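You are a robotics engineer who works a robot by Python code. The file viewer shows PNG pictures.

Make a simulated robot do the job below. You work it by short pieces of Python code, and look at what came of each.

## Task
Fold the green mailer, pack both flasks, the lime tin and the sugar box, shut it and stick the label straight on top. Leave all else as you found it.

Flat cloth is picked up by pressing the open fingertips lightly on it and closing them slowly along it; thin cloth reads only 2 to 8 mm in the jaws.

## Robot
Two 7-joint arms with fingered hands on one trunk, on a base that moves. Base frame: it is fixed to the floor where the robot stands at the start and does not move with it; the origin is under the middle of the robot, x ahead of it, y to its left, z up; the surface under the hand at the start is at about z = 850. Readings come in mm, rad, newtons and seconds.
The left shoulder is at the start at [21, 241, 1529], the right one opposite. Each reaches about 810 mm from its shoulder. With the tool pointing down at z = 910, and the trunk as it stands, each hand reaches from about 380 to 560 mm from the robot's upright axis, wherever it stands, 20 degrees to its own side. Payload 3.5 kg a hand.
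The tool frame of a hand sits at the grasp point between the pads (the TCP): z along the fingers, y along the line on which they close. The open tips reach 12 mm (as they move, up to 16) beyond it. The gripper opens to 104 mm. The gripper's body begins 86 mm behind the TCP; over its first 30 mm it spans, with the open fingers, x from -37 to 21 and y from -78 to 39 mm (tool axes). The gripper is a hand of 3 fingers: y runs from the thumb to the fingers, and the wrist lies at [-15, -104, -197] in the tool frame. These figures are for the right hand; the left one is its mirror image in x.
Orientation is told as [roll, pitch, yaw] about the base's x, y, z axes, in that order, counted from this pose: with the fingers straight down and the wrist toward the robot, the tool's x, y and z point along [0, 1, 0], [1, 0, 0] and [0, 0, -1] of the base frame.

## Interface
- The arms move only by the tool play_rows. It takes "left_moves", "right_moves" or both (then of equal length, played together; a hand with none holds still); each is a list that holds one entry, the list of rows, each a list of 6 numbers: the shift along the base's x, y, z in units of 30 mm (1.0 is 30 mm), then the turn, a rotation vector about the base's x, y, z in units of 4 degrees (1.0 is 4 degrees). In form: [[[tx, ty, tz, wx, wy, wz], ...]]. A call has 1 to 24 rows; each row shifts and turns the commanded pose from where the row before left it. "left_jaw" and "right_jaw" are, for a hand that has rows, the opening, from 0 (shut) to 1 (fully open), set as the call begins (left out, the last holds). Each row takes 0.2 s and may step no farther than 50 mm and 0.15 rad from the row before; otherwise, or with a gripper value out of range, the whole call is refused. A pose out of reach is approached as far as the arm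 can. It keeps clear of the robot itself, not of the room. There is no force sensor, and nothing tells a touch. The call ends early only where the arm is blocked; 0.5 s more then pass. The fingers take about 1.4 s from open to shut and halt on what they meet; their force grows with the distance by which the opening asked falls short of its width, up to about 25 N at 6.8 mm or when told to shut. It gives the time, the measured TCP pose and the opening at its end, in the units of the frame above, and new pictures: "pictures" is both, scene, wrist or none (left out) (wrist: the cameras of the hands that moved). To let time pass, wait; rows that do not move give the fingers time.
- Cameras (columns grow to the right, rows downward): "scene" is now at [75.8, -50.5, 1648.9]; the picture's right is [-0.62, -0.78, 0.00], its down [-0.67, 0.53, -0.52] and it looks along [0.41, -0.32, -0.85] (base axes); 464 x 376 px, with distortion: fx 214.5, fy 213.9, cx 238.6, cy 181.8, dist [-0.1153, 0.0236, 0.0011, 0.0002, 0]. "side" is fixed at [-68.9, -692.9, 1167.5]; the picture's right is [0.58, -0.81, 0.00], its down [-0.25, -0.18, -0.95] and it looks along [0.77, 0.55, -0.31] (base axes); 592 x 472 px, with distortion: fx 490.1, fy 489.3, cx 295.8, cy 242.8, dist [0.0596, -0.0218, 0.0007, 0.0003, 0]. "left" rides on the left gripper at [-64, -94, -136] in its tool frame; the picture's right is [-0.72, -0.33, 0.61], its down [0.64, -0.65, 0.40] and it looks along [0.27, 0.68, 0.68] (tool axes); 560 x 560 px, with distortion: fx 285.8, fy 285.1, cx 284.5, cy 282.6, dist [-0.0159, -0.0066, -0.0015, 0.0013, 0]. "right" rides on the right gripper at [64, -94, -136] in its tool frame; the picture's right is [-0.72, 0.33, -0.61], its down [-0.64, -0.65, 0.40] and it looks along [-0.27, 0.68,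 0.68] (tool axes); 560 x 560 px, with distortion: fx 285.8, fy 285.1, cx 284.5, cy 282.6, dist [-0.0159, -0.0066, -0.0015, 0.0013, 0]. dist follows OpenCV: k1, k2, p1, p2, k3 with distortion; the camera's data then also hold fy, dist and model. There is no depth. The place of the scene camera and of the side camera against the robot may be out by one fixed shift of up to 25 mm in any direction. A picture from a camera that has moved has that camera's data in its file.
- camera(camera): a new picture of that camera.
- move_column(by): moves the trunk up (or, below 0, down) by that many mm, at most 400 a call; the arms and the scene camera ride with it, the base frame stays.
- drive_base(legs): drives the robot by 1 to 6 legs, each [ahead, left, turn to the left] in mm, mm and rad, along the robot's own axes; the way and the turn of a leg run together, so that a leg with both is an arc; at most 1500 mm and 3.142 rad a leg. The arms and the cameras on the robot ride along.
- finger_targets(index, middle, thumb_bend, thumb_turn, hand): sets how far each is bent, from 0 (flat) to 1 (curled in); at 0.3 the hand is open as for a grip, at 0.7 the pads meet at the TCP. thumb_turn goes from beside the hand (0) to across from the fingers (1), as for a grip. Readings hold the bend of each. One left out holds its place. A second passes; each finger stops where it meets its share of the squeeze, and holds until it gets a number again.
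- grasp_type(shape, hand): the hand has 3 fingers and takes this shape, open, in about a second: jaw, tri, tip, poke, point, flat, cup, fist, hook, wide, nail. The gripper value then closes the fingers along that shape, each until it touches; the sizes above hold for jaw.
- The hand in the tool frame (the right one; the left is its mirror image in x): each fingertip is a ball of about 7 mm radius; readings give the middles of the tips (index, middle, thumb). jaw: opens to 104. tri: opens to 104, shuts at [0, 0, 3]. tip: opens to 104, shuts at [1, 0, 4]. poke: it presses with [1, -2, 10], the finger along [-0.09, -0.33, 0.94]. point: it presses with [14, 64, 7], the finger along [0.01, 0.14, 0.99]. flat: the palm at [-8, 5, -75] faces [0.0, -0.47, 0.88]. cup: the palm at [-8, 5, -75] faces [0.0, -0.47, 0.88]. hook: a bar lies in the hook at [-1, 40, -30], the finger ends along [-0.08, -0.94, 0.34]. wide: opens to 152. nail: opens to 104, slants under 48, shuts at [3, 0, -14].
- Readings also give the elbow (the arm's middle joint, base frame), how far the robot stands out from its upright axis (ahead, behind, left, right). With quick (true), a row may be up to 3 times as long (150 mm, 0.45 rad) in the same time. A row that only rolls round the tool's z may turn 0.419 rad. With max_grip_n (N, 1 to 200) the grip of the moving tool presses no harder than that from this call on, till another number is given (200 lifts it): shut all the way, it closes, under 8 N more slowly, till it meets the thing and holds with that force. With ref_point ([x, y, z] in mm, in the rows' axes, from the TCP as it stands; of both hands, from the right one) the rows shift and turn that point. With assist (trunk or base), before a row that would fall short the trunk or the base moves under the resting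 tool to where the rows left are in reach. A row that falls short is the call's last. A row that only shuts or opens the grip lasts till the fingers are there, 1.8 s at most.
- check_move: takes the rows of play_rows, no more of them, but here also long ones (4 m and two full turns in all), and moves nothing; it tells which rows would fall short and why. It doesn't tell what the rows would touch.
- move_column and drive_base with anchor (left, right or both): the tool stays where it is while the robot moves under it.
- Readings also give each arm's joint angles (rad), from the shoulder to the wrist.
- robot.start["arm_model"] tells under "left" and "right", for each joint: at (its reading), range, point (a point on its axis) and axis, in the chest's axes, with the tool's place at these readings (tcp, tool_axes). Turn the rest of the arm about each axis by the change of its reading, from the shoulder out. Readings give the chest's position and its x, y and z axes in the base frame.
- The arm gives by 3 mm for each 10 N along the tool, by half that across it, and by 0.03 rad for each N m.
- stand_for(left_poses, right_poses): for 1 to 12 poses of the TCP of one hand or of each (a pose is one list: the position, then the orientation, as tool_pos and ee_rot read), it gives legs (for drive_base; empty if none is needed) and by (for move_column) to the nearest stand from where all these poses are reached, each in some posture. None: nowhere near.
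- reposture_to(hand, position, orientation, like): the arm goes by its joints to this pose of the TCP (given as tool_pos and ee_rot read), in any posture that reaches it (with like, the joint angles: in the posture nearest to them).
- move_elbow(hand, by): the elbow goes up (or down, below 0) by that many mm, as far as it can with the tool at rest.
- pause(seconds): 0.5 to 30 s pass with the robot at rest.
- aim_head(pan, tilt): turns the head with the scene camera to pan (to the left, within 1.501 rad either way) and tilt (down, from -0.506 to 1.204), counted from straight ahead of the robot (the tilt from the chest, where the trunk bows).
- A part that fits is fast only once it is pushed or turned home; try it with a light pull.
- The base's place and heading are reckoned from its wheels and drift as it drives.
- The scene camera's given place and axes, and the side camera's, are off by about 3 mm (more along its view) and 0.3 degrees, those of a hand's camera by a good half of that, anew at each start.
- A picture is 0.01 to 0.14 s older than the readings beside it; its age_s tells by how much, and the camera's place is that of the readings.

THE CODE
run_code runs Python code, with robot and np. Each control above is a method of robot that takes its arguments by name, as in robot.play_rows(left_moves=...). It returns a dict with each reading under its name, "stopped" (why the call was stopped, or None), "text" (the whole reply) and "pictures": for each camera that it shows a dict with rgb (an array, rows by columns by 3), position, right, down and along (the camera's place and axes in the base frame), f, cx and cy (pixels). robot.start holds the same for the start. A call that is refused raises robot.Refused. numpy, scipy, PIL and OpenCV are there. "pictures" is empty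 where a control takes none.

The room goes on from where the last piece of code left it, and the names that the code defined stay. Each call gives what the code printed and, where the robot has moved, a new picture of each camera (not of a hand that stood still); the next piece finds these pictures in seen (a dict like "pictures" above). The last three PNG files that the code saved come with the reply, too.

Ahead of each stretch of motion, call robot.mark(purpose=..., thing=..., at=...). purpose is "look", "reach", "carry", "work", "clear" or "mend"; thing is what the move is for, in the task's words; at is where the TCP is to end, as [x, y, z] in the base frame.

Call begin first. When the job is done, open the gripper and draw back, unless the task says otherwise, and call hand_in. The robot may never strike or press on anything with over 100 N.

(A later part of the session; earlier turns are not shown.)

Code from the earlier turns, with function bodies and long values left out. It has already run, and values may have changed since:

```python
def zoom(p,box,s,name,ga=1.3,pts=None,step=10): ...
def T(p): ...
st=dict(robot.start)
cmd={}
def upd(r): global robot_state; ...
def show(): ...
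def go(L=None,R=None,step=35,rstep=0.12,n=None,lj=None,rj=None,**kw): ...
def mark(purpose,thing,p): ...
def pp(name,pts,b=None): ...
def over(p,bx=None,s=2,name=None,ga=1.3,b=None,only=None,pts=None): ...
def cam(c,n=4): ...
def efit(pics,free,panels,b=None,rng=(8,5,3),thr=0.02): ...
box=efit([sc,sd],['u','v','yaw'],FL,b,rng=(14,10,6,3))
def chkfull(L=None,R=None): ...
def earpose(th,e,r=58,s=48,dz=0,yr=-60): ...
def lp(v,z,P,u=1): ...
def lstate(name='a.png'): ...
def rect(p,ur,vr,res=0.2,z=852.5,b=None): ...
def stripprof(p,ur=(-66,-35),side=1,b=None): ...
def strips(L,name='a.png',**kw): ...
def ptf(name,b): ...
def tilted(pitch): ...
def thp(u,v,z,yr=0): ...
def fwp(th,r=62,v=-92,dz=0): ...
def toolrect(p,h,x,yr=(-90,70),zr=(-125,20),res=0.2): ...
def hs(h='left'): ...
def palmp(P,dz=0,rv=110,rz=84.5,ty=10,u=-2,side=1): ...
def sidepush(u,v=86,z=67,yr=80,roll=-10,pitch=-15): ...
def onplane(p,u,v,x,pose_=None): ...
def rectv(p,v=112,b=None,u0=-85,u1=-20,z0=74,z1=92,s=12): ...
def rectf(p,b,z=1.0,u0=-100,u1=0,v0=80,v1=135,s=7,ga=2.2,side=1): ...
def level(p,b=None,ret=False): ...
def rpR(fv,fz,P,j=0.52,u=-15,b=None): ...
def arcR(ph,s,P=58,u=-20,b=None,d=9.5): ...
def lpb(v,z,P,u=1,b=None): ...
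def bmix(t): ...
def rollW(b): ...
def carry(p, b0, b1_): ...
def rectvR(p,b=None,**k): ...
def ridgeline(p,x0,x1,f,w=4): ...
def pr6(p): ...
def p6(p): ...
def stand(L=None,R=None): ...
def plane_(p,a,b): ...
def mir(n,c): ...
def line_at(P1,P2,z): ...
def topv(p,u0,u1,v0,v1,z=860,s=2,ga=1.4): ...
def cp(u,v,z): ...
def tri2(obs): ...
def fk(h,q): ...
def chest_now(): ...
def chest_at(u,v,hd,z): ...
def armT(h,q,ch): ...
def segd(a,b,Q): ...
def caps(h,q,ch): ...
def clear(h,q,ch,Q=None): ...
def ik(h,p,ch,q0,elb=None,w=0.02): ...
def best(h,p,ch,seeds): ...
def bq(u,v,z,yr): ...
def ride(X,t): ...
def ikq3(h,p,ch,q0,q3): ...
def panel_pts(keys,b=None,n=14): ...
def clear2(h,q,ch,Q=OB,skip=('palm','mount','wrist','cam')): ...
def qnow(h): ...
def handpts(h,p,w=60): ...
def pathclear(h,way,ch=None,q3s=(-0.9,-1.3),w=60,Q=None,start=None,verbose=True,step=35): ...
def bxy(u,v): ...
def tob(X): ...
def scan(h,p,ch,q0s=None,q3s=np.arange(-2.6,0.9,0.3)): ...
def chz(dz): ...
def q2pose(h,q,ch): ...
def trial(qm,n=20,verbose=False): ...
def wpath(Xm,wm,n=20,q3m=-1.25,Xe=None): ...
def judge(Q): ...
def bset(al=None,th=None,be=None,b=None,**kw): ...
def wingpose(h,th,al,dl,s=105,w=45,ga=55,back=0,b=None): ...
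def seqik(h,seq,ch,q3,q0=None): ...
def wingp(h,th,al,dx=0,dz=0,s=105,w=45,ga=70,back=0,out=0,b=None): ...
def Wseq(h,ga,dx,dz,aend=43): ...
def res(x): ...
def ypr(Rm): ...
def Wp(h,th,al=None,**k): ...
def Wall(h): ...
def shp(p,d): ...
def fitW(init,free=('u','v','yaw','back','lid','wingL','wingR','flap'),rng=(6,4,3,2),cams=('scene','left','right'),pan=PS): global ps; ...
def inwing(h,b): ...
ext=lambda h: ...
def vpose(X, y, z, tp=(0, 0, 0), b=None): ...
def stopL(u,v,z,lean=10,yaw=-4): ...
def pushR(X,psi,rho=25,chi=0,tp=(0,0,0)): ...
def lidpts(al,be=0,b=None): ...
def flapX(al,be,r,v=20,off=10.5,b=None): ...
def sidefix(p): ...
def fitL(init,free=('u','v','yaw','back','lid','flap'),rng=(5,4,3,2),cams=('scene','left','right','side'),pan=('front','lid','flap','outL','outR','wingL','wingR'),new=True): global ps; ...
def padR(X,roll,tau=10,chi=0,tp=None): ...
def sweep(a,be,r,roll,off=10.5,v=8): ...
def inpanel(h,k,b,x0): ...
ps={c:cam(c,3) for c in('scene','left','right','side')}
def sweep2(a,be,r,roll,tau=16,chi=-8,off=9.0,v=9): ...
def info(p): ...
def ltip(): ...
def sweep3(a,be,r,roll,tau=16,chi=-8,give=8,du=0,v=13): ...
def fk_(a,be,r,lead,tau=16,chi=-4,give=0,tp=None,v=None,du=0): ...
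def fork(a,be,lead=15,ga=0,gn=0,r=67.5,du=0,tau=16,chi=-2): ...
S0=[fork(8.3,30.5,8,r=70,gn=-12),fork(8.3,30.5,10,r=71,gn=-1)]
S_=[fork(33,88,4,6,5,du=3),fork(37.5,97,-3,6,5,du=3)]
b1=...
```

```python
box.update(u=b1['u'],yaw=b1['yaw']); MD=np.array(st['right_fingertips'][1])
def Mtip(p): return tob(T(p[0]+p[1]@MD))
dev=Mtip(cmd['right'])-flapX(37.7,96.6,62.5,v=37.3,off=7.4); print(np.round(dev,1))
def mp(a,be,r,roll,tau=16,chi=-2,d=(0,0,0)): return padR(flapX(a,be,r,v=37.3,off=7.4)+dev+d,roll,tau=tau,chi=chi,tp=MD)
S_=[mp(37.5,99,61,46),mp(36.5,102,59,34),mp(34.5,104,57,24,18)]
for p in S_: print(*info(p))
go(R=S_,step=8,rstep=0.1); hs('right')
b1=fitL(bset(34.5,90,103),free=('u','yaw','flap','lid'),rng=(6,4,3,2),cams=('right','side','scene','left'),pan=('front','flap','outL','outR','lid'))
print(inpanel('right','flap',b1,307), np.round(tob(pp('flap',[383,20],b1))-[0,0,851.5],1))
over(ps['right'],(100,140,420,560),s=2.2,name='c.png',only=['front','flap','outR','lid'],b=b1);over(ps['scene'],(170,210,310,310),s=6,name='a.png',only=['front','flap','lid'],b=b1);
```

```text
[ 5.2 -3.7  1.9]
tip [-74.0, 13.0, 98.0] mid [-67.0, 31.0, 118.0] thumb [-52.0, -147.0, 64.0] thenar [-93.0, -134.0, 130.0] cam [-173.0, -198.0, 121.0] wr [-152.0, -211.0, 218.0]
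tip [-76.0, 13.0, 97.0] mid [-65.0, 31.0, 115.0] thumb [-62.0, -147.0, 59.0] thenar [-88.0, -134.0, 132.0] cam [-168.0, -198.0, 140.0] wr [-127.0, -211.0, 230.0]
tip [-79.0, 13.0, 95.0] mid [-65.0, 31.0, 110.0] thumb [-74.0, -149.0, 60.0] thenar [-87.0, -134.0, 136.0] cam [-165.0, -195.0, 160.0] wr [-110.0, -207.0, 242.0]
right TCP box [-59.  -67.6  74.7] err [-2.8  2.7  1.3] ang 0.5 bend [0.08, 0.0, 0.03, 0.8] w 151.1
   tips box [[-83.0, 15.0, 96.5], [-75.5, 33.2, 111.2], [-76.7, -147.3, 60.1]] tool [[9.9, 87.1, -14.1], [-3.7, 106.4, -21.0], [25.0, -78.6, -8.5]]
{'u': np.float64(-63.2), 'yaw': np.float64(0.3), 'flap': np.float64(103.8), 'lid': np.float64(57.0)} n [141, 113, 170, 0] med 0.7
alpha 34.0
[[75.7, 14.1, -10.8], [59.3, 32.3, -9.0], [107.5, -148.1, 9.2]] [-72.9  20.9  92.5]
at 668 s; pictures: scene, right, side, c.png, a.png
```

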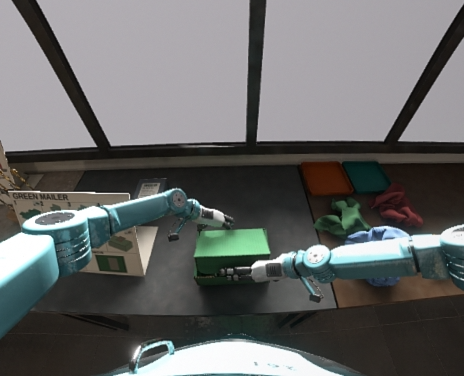

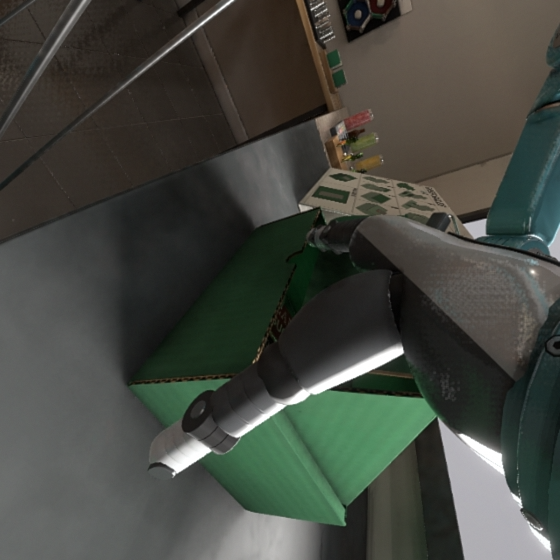

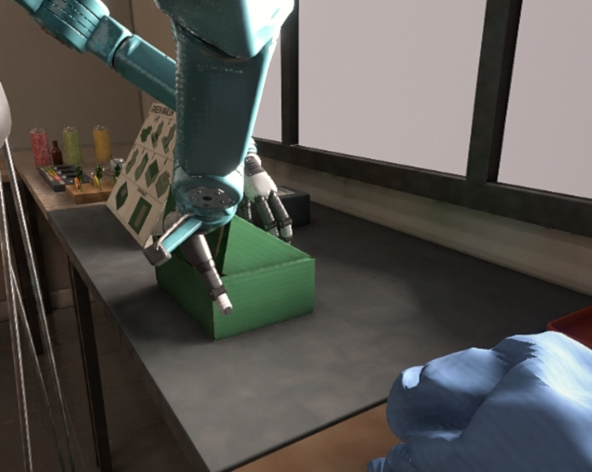

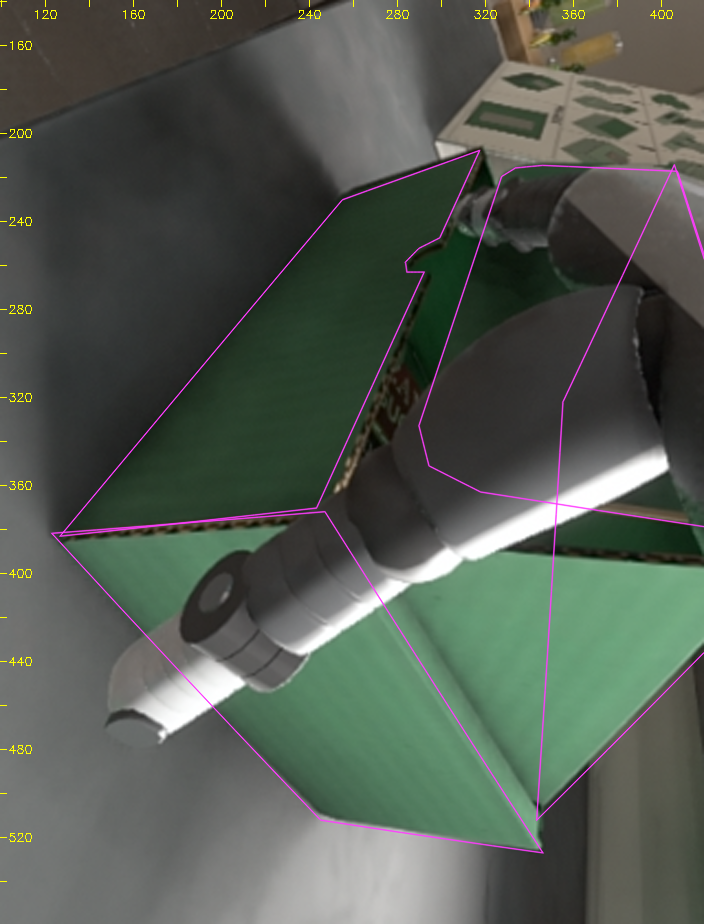

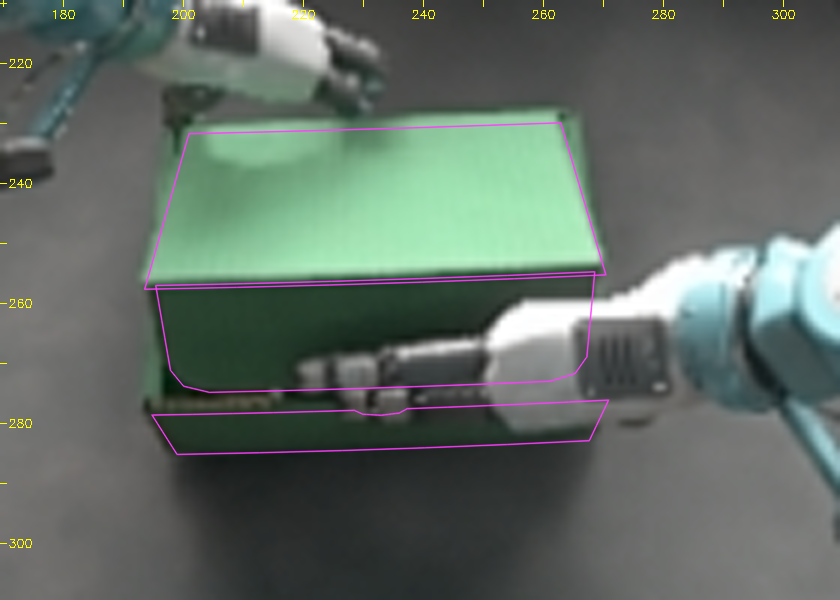

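```python
upd(robot.finger_targets(index=0.0,hand='right')); hs('right')
b1=fitL(b1,free=('u','yaw','flap','lid','front'),rng=(4,3,2),cams=('right','side','scene','left'),pan=('front','flap','outL','outR','lid'))
print(inpanel('right','flap',b1,307), np.round(tob(pp('flap',[383,20],b1))-[0,0,851.5],1), np.round(tob(pp('front',[-156.5,20],b1))-[0,0,851.5],1))
over(ps['right'],(200,160,420,420),s=3.6,name='c.png',only=['front','flap'],b=b1,ga=1.9);zoom(ps['scene'],(180,245,290,295),9,'a.png',ga=1.8);
```

```text
right TCP box [-58.4 -68.3  73.6] err [-2.2  1.9  0.2] ang 0.5 bend [0.06, 0.0, 0.03, 0.8] w 152.8
   tips box [[-84.7, 15.9, 97.3], [-66.7, 32.6, 111.9], [-75.9, -148.1, 59.3]] tool [[10.9, 89.2, -16.5], [-12.2, 105.8, -19.4], [25.0, -78.6, -8.5]]
{'u': np.float64(-63.2), 'yaw': np.float64(0.1), 'flap': np.float64(103.9), 'lid': np.float64(56.3), 'front': np.float64(88.9)} n [130, 118, 163, 0] med 0.51
alpha 34.7
[[77.4, 14.6, -12.4], [57.4, 31.5, -0.9], [109.4, -149.2, 11.5]] [-72.5  21.1  94.2] [-78.4  21.2  79.8]
at 672 s; pictures: scene, side, c.png, a.png
```

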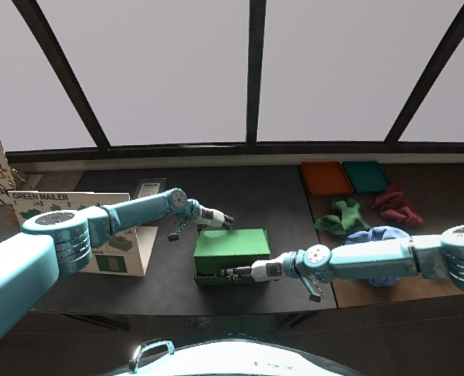

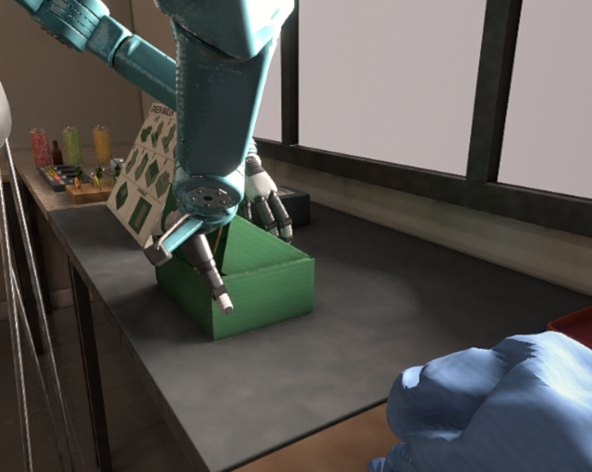

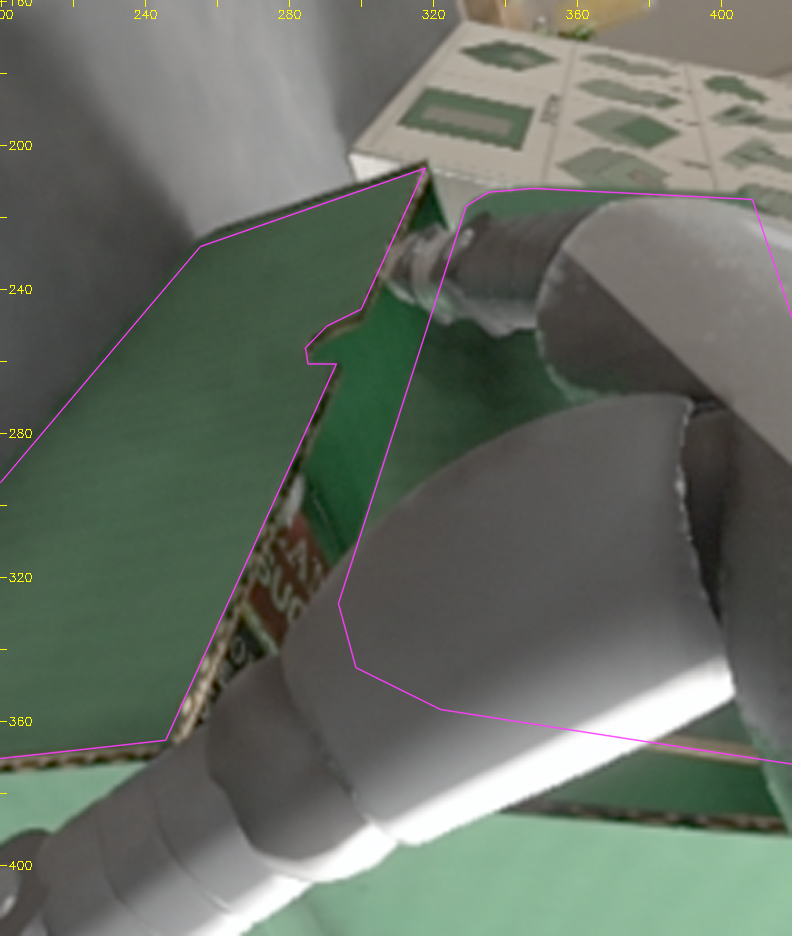

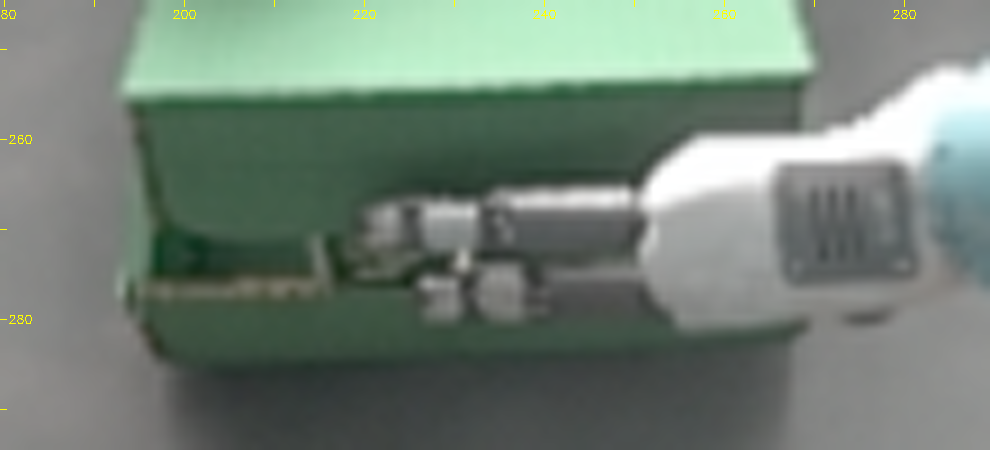

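```python
b1=efit([ps['scene'],ps['right'],ps['side']],['flap','lid'],['flap','lid'],dict(b1,flap=111.5),rng=(3,2,2)); print(180-b1['back']-b1['lid'])
print(inpanel('right','flap',b1,307), np.round(tob(pp('flap',[383,20],b1))-[0,0,851.5],1))
over(ps['right'],(200,160,420,420),s=3.6,name='c.png',only=['front','flap'],b=b1,ga=2.2);over(ps['scene'],(180,245,290,295),s=9,name='a.png',only=['front','flap'],b=b1,ga=1.8);
```

```text
{'flap': np.float64(108.4), 'lid': np.float64(56.1)} n [78, 27, 26] med 0.85
34.85213692158802
[[76.8, 14.6, -18.4], [57.7, 31.5, -5.4], [110.5, -149.2, 3.0]] [-66.8  21.1  92.8]
at 672 s; pictures: c.png, a.png
```

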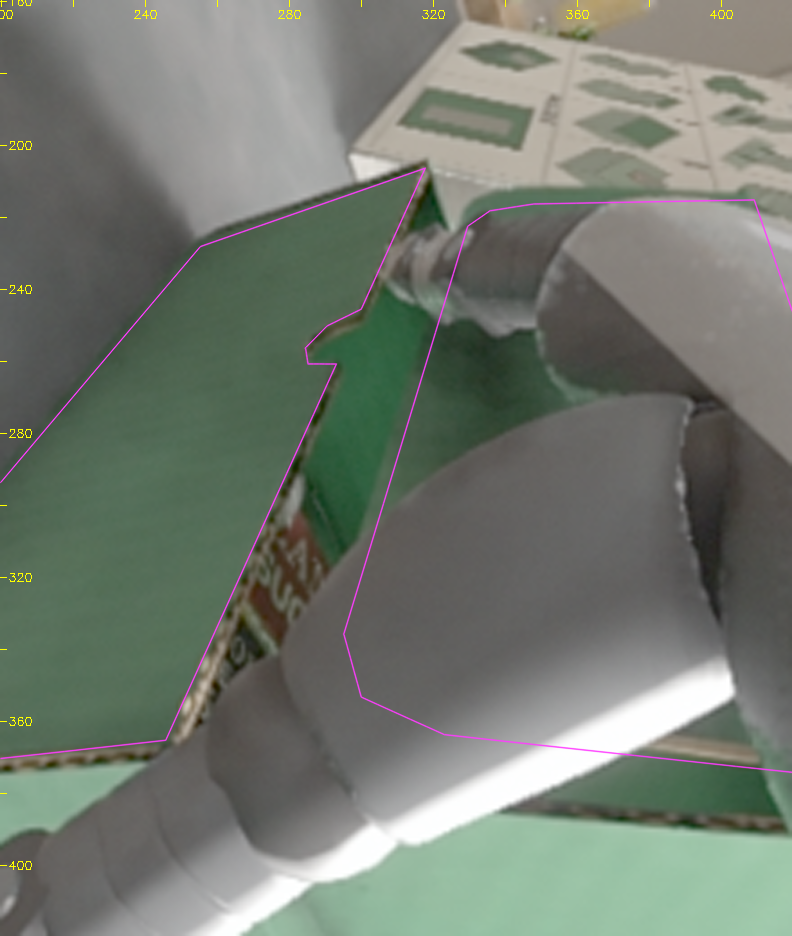

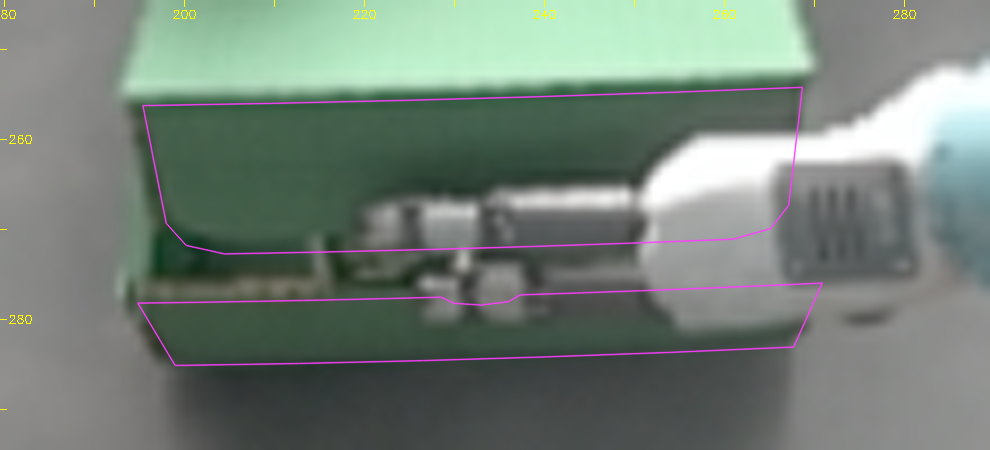

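```python
import inspect
print(box)
print(MD,dev)
show()
print(cmd)
```

```text
{'u': np.float64(-61.70648917784863), 'v': 100.3, 'yaw': np.float64(0.8103113093031631), 'z': 852.5, 'front': 88.15550336636734, 'back': 89.0, 'lid': 39.0, 'flap': 0.0, 'earFL': 90, 'earBL': 90, 'outL': 88.37564002655535, 'rollL': 90, 'inL': 90, 'wingL': 0.0, 'earFR': 87.58245162955643, 'earBR': 96.98976333902804, 'outR': 89.71584813561192, 'rollR': 10, 'inR': 59.395370311389044, 'wingR': 0.0, 'roll': -0.12712682510361129, 'pitch': 0}
[-11.7 109.7 -24. ] [ 5.23091953 -3.68672717  1.88184475]
left T [ 30.6 161.5 915.5] ypr [-86.9  -0.1   9.9] err [1.  0.8 0.5] 0.2 w 83.2 jaw [0.39, 0.38, 0.38, 0.99] 
    tips [[28.2, 113.6, 910.3], [44.8, 113.8, 913.8], [28.4, 210.7, 912.6]] elbow [-189.  385. 1269.] q [0.963, 0.267, -1.639, 0.808, 1.993, -0.555, -1.445]
right T [-119.1   31.1  925.1] ypr [ 97.2  -8.6 -24.5] err [-2.3  1.9  0.2] 0.5 w 152.8 fingers [0.06, 0.0, 0.03, 0.8] 
    tips [[-146.7, 115.0, 948.8], [-128.8, 131.9, 963.4], [-135.5, -48.9, 910.8]] elbow [-249. -299. 1282.] q [0.942, 0.632, -1.965, 1.59, -0.515, -0.028, 0.864]
t 671.4 chest [-458.1  102.9 1445.5] out [518.0, 240.0, 358.0, 472.0]
{'left': (array([ 558.19411479, -195.25193328,  915.        ]), array([[ 0.93066129, -0.3272179 ,  0.16370095],
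       [-0.32227037, -0.94494891, -0.05668654],
       [ 0.17323789,  0.        , -0.98488001]])), 'right': (array([ 373.08286382, -262.29907518,  924.94560538]), array([[-0.86387539,  0.25981984,  0.431524  ],
       [ 0.29746614,  0.95450584,  0.02079636],
       [-0.40648887,  0.14632924, -0.90186171]]))}
at 672 s; pictures: none, as the robot has not moved
```

```python
ps={c:cam(c,3) for c in('scene','left','right','side')};ps['side']=sidefix(ps['side'])
print(b1)
over(ps['left'],s=2,name='a.png',b=b1,only=['flap','front','lid'])
over(ps['right'],s=2,name='b.png',b=b1,only=['flap','front','lid'])
over(ps['side'],bx=(230,190,480,400),s=4,name='c.png',b=b1,only=['flap','front','lid'])
for a,be,r,ro in[(34.5,104,57,24),(30,104,57,20),(25,104,57,15)]:
    print(a,flapX(a,be,76,0,0)-[0,0,851.5],flapX(a,be,r,37.3,7.4)-[0,0,851.5],info(mp(a,be,r,ro,18)))
```

```text
{'u': np.float64(-63.185977842978495), 'v': 100.3, 'yaw': np.float64(0.08522778683654697), 'z': 852.5, 'front': np.float64(88.92349566620253), 'back': 89.0, 'lid': np.float64(56.14786307841198), 'flap': np.float64(108.3567278881325), 'earFL': 90, 'earBL': 90, 'outL': 88.37564002655535, 'rollL': 90, 'inL': 90, 'wingL': 90, 'earFR': 87.58245162955643, 'earBR': 96.98976333902804, 'outR': 89.71584813561192, 'rollR': 10, 'inR': 59.395370311389044, 'wingR': 90, 'roll': -0.12712682510361129, 'pitch': 0}
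34.5 [-71.19658884   0.20570621  93.71118349] [-71.4740228   37.55085156 114.01667903] ('tip', [-79.0, 13.0, 95.0], 'mid', [-65.0, 31.0, 110.0], 'thumb', [-74.0, -149.0, 60.0], 'thenar', [-87.0, -134.0, 136.0], 'cam', [-165.0, -195.0, 160.0], 'wr', [-110.0, -207.0, 242.0])
30 [-71.78955968   0.17962408  81.9560444 ] [-73.66578647  37.52458168 102.17692259] ('tip', [-83.0, 13.0, 84.0], 'mid', [-67.0, 31.0, 99.0], 'thumb', [-80.0, -149.0, 49.0], 'thenar', [-88.0, -134.0, 126.0], 'cam', [-164.0, -195.0, 155.0], 'wr', [-103.0, -207.0, 233.0])
25 [-71.36459628   0.15062416  68.88586714] [-75.00326653  37.49504752  88.86596032] ('tip', [-86.0, 13.0, 72.0], 'mid', [-69.0, 31.0, 85.0], 'thumb', [-86.0, -149.0, 37.0], 'thenar', [-87.0, -134.0, 114.0], 'cam', [-161.0, -195.0, 150.0], 'wr', [-93.0, -207.0, 222.0])
at 673 s; pictures: a.png, b.png, c.png
```

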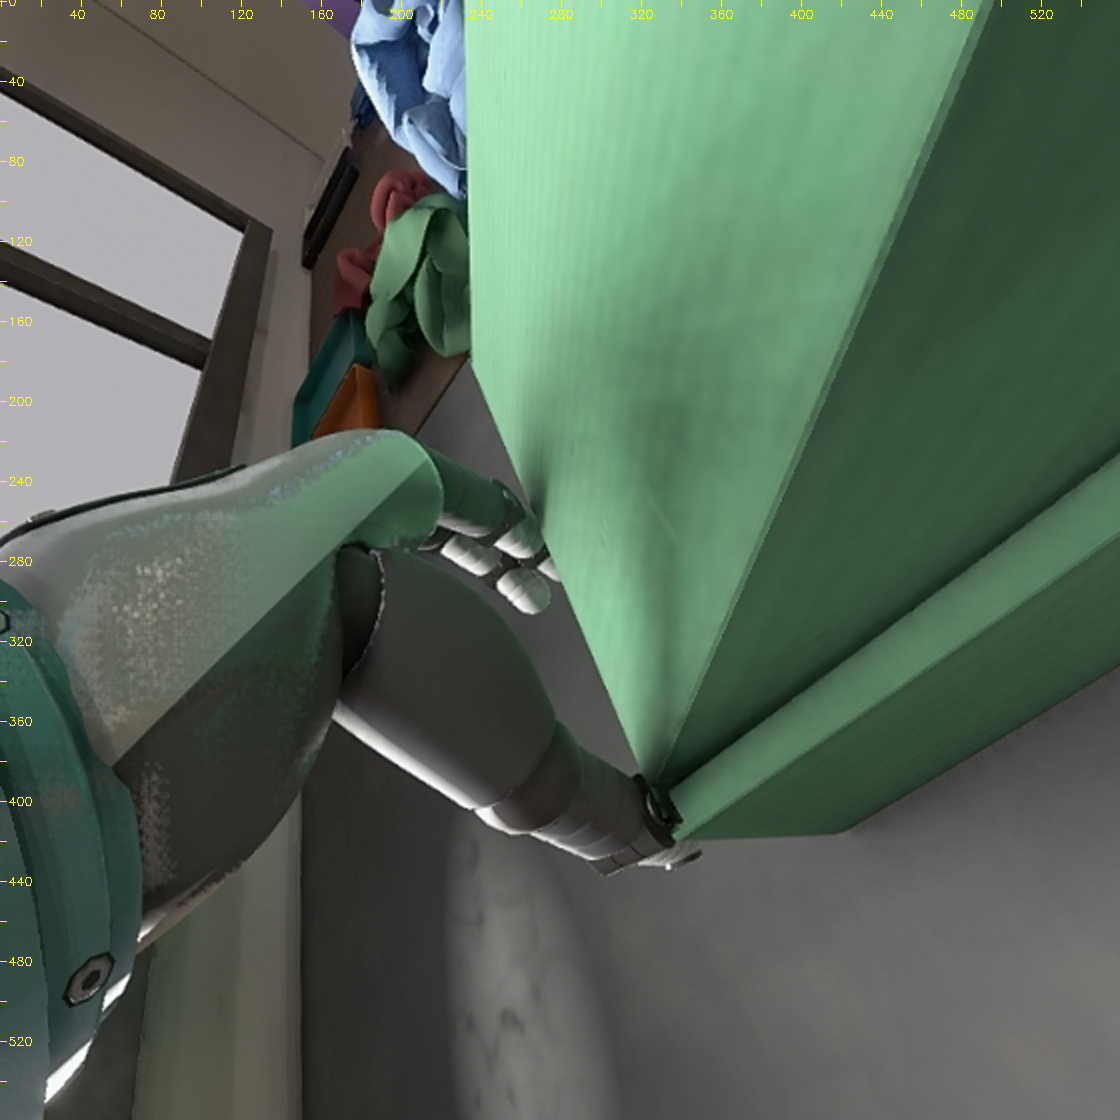

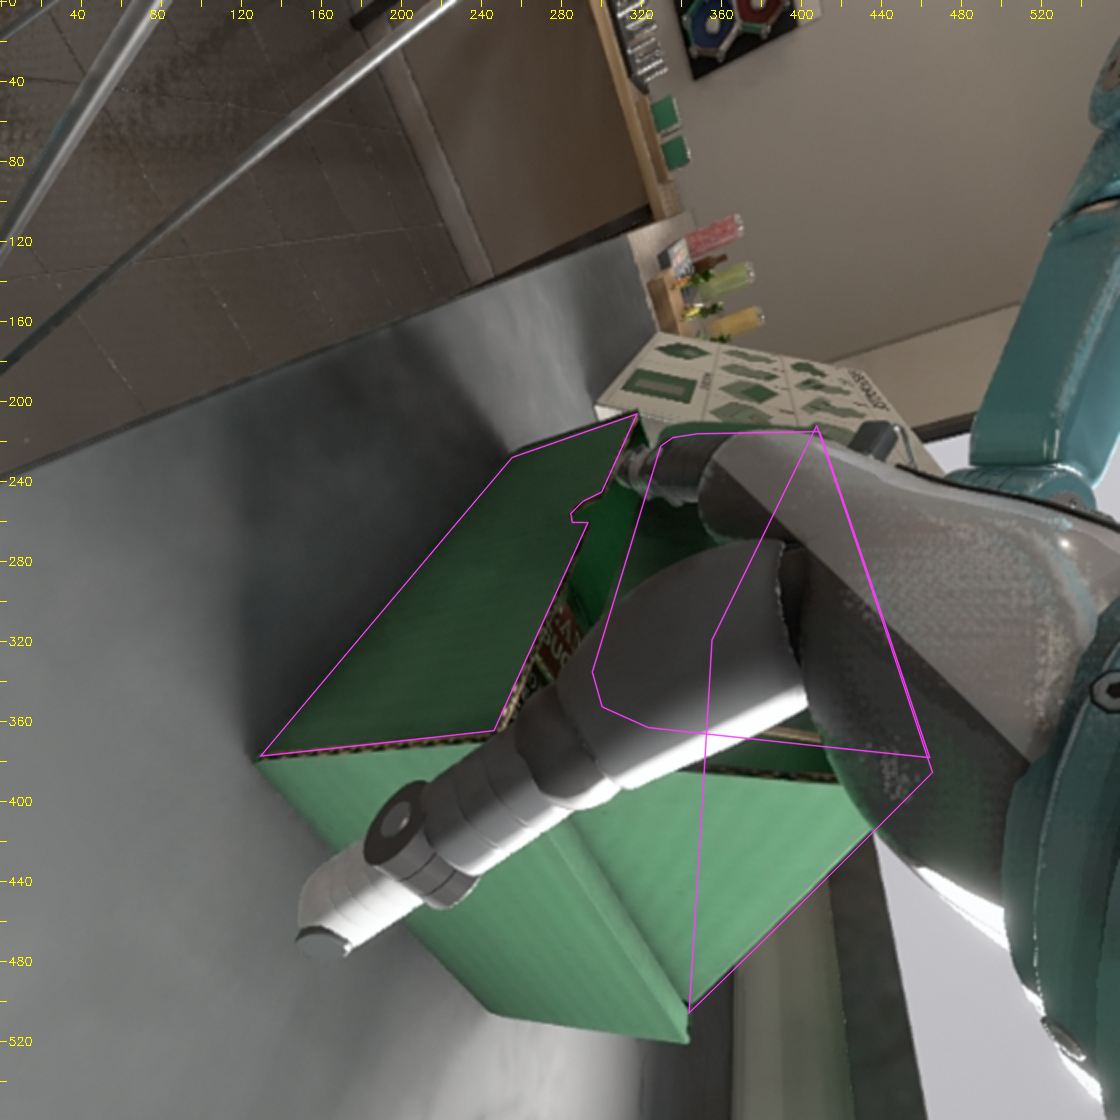

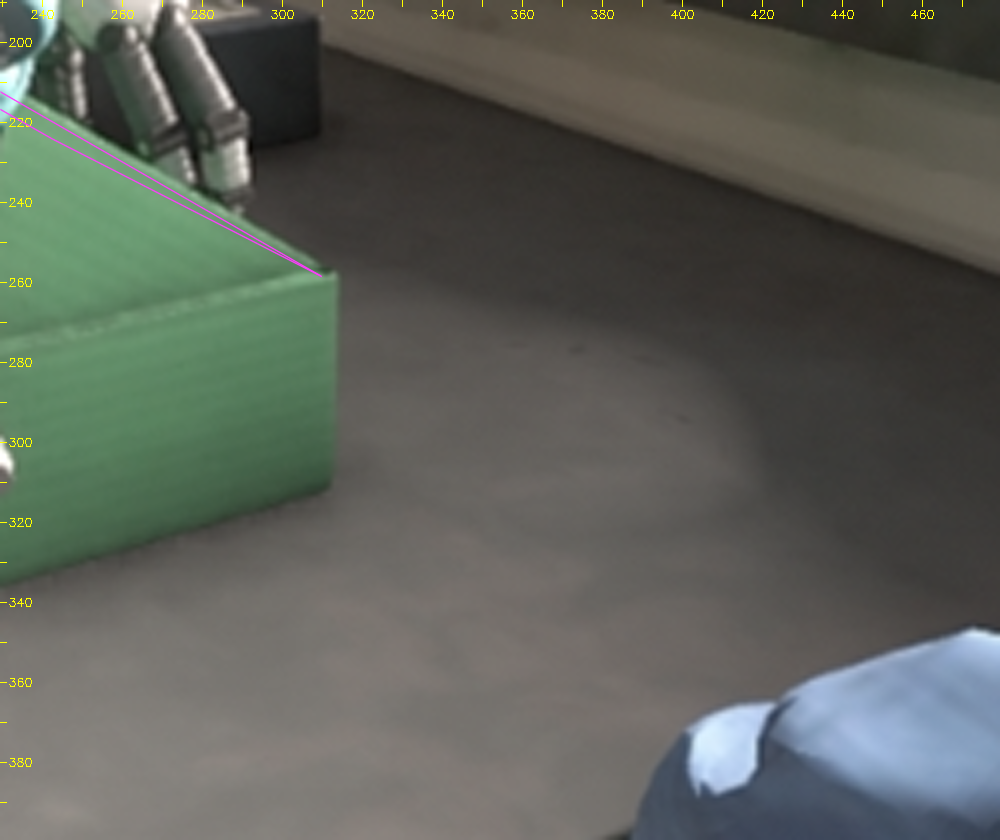

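```python
over(ps['side'],bx=(20,110,330,380),s=4,name='a.png',b=b1,only=['flap','front','lid'])
over(ps['scene'],bx=(130,80,360,300),s=5,name='b.png',b=b1,only=['flap','front','lid'])
zoom(ps['right'],(250,190,380,320),8,'c.png',ga=1.6)
```

```text
at 673 s; pictures: a.png, b.png, c.png
```

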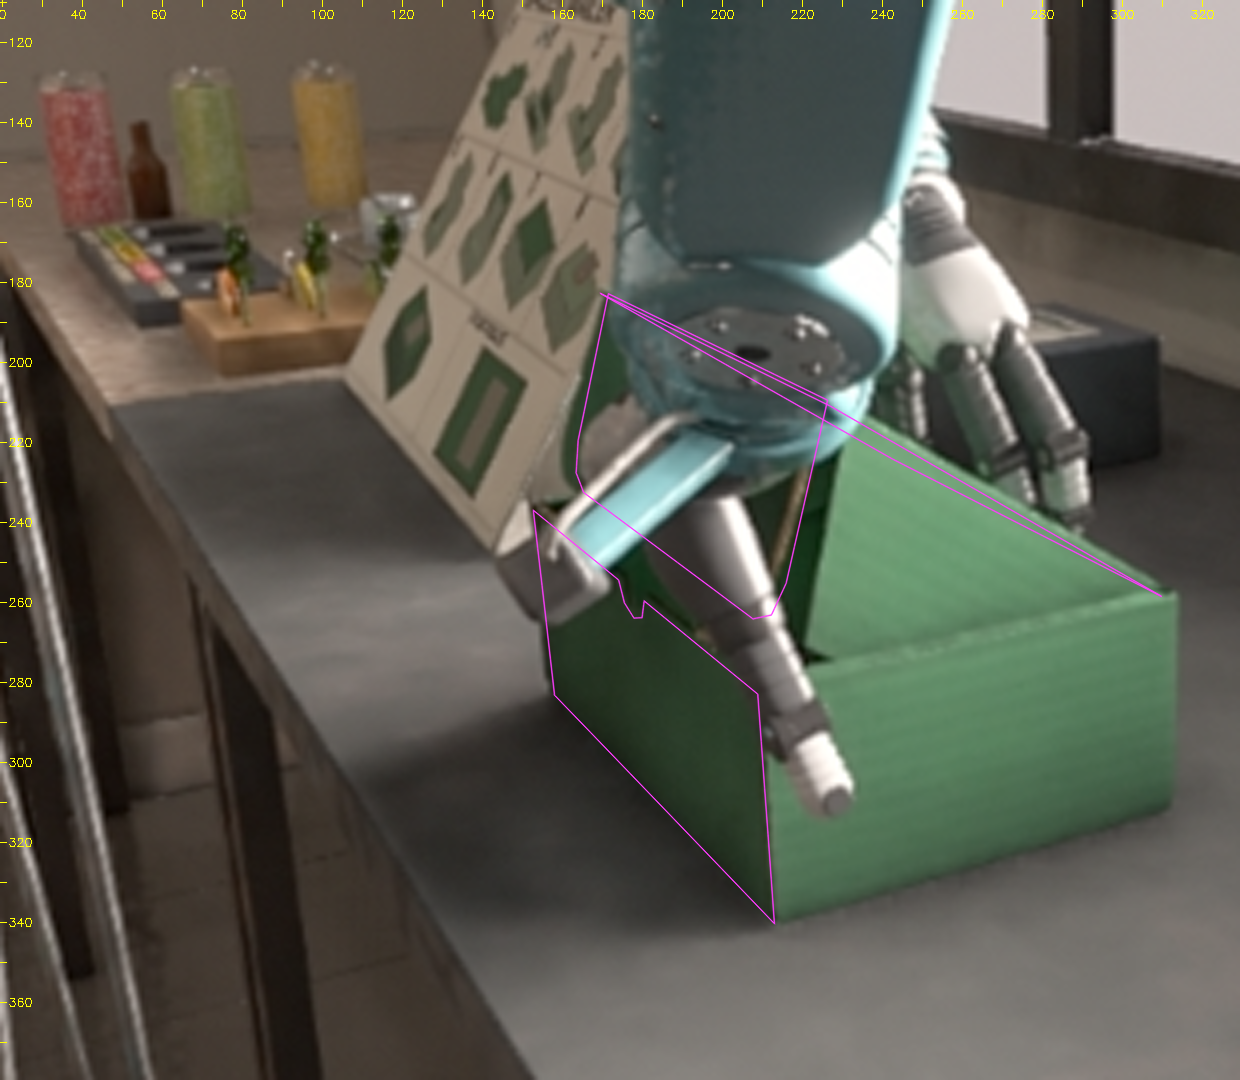

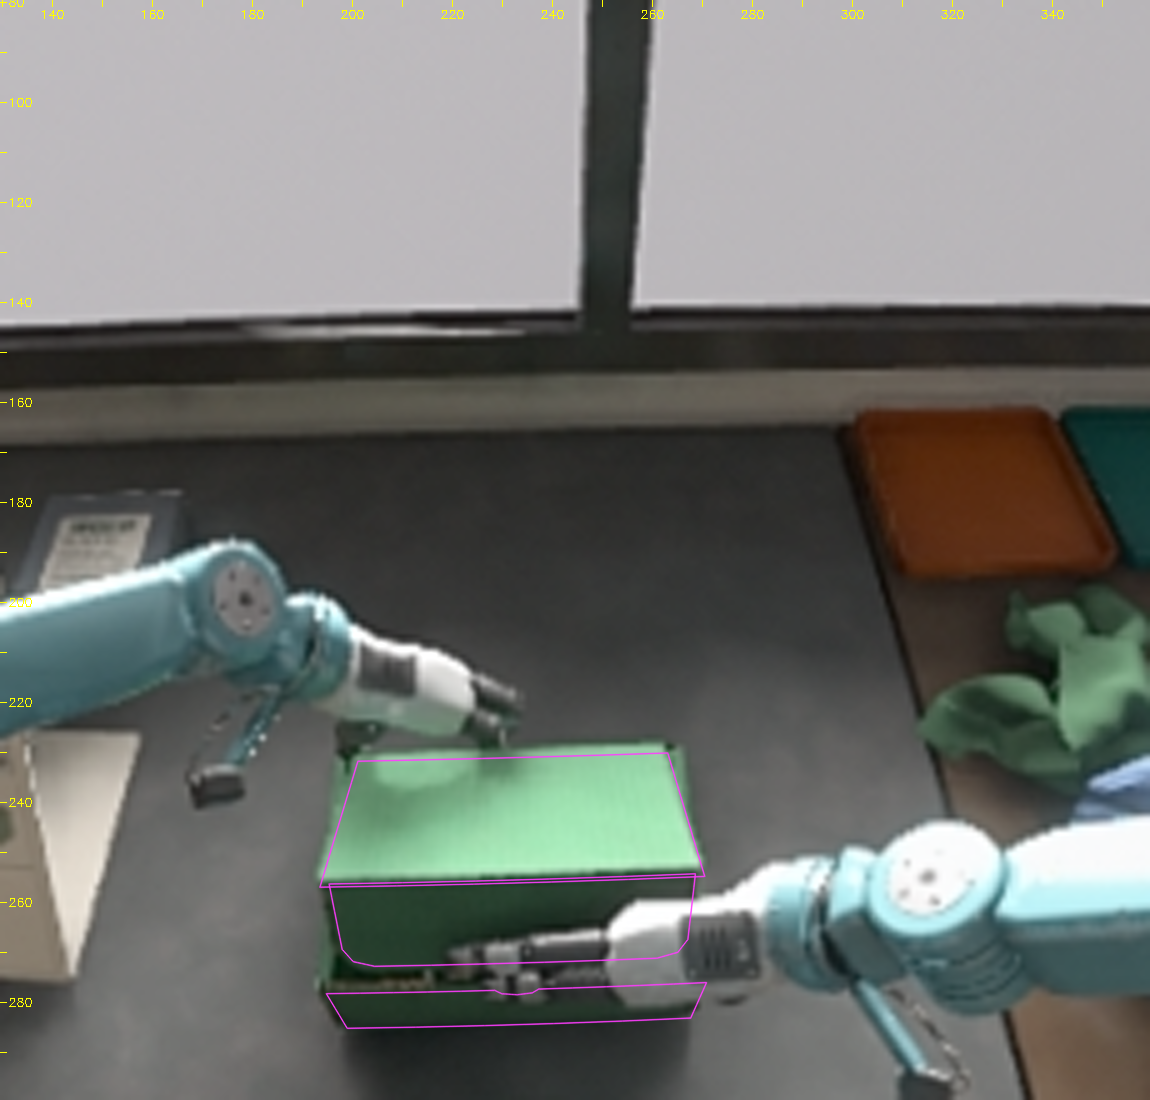

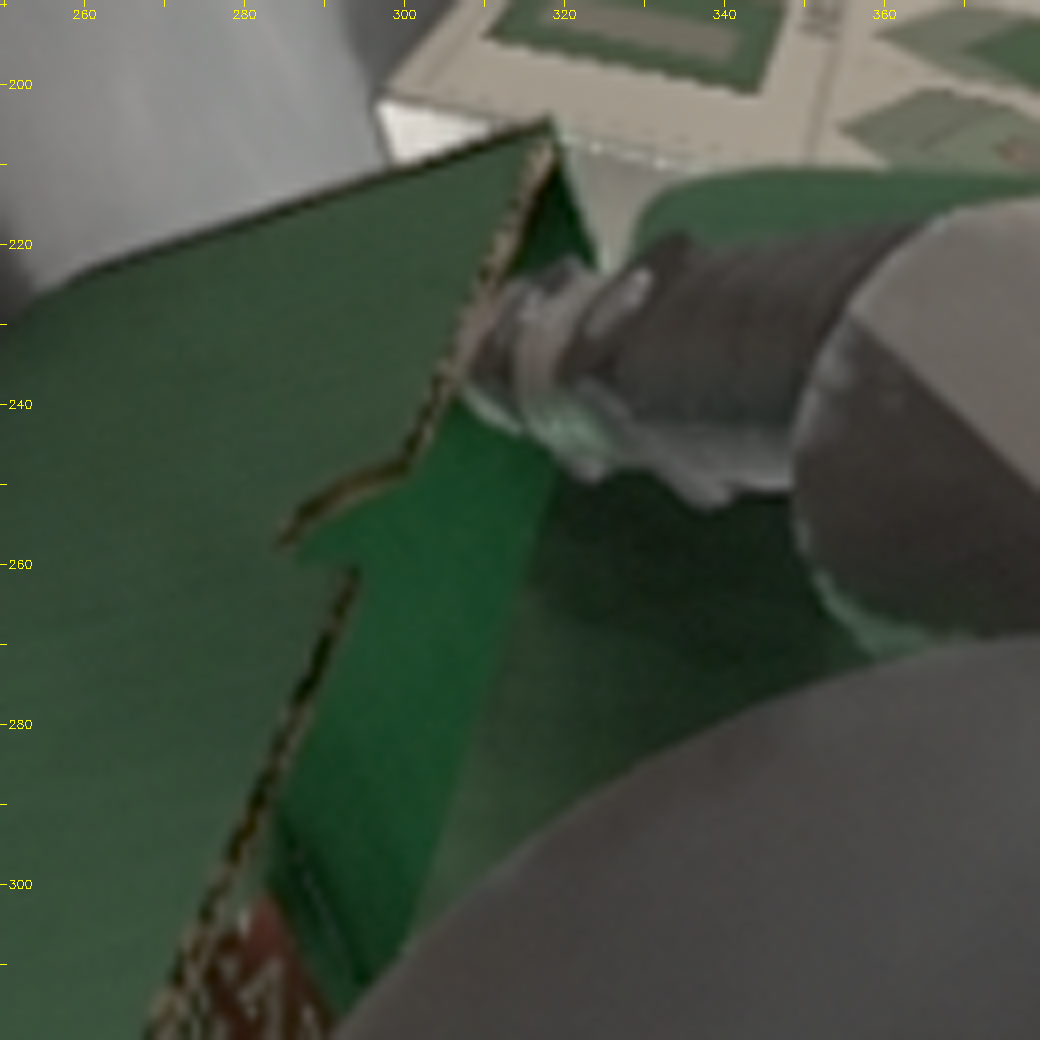

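```python
way=[mp(33,103,57,20,18),mp(31.5,102.5,57,18,18),mp(30,102.5,57,17,18)]
for p in way: print(info(p))
print(chkfull(R=way))
mark('work','tuck the flap of the mailer',way[-1])
r=go(R=way,step=5)
show()
b1=fitL({**b1,'lid':61,'flap':107})
print(b1['u'],b1['yaw'],b1['lid'],b1['flap'])
print([np.round(tob(np.array(t))-[0,0,851.5],1) for t in [T(np.array(x)) for x in st['right']['tips']]] if isinstance(st,dict) and 'right' in st and 'tips' in st['right'] else list(st.keys()))
over(ps['side'],bx=(120,150,330,360),s=5,name='a.png',b=b1,only=['flap','front','lid'])
zoom(ps['right'],(220,170,400,350),6,'b.png',ga=1.6)
over(ps['scene'],bx=(170,200,300,300),s=8,name='c.png',b=b1,only=['flap','front','lid'])
```

```text
('tip', [-82.0, 13.0, 93.0], 'mid', [-67.0, 31.0, 107.0], 'thumb', [-80.0, -149.0, 57.0], 'thenar', [-87.0, -134.0, 134.0], 'cam', [-164.0, -195.0, 163.0], 'wr', [-102.0, -207.0, 241.0])
('tip', [-84.0, 13.0, 89.0], 'mid', [-68.0, 31.0, 103.0], 'thumb', [-83.0, -149.0, 54.0], 'thenar', [-88.0, -134.0, 131.0], 'cam', [-163.0, -195.0, 163.0], 'wr', [-99.0, -207.0, 239.0])
('tip', [-85.0, 13.0, 86.0], 'mid', [-69.0, 31.0, 99.0], 'thumb', [-84.0, -149.0, 50.0], 'thenar', [-88.0, -134.0, 127.0], 'cam', [-163.0, -195.0, 160.0], 'wr', [-97.0, -207.0, 235.0])
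every row is in reach
left T [ 30.4 161.9 915.4] ypr [-87.   -0.1  10. ] err [0.7 1.1 0.4] 0.1 w 82.2 jaw [0.39, 0.38, 0.38, 0.98] 
    tips [[27.9, 114.0, 910.2], [44.4, 114.1, 913.7], [28.2, 211.0, 912.5]] elbow [-189.  385. 1269.] q [0.963, 0.267, -1.639, 0.806, 1.993, -0.557, -1.445]
right T [-128.    29.3  913.1] ypr [ 96.   -9.3 -17.4] err [-2.3  0.2  0.3] 0.4 w 153.3 fingers [0.06, 0.0, 0.03, 0.8] 
    tips [[-152.3, 113.2, 939.8], [-143.9, 133.7, 957.7], [-146.1, -50.7, 901.0]] elbow [-237. -288. 1281.] q [0.976, 0.588, -2.018, 1.518, -0.442, 0.061, 0.927]
t 674.4 chest [-458.2  102.7 1445.5] out [518.0, 240.0, 358.0, 462.0]
{'u': np.float64(-63.4), 'v': np.float64(101.2), 'yaw': np.float64(0.2), 'back': np.float64(86.2), 'lid': np.float64(64.1), 'flap': np.float64(104.1)} n [170, 43, 143, 159] med 0.5
alpha 29.6
-63.41388881795143 0.1935748770559094 64.13699408784402 104.05071656782428
['stopped', 'text', 't', 'left_tool_pos', 'left_ee_rot', 'left_width', 'left_shape', 'left_bend', 'left_fingertips', 'left_joint angles', 'left_elbow', 'right_tool_pos', 'right_ee_rot', 'right_width', 'right_shape', 'right_bend', 'right_fingertips', 'right_joint angles', 'right_elbow', 'trunk travel left (down, up)', 'robot x, y, heading', 'stands out', 'chest position', 'chest axes', 'head pan, tilt', 'pictures', 'arm_model', "left joints allow a turn about the tool's z of", "right joints allow a turn about the tool's z of", 'right hand out of reach, approached as far as the arm can']
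at 675 s; pictures: scene, right, side, a.png, b.png, c.png
```

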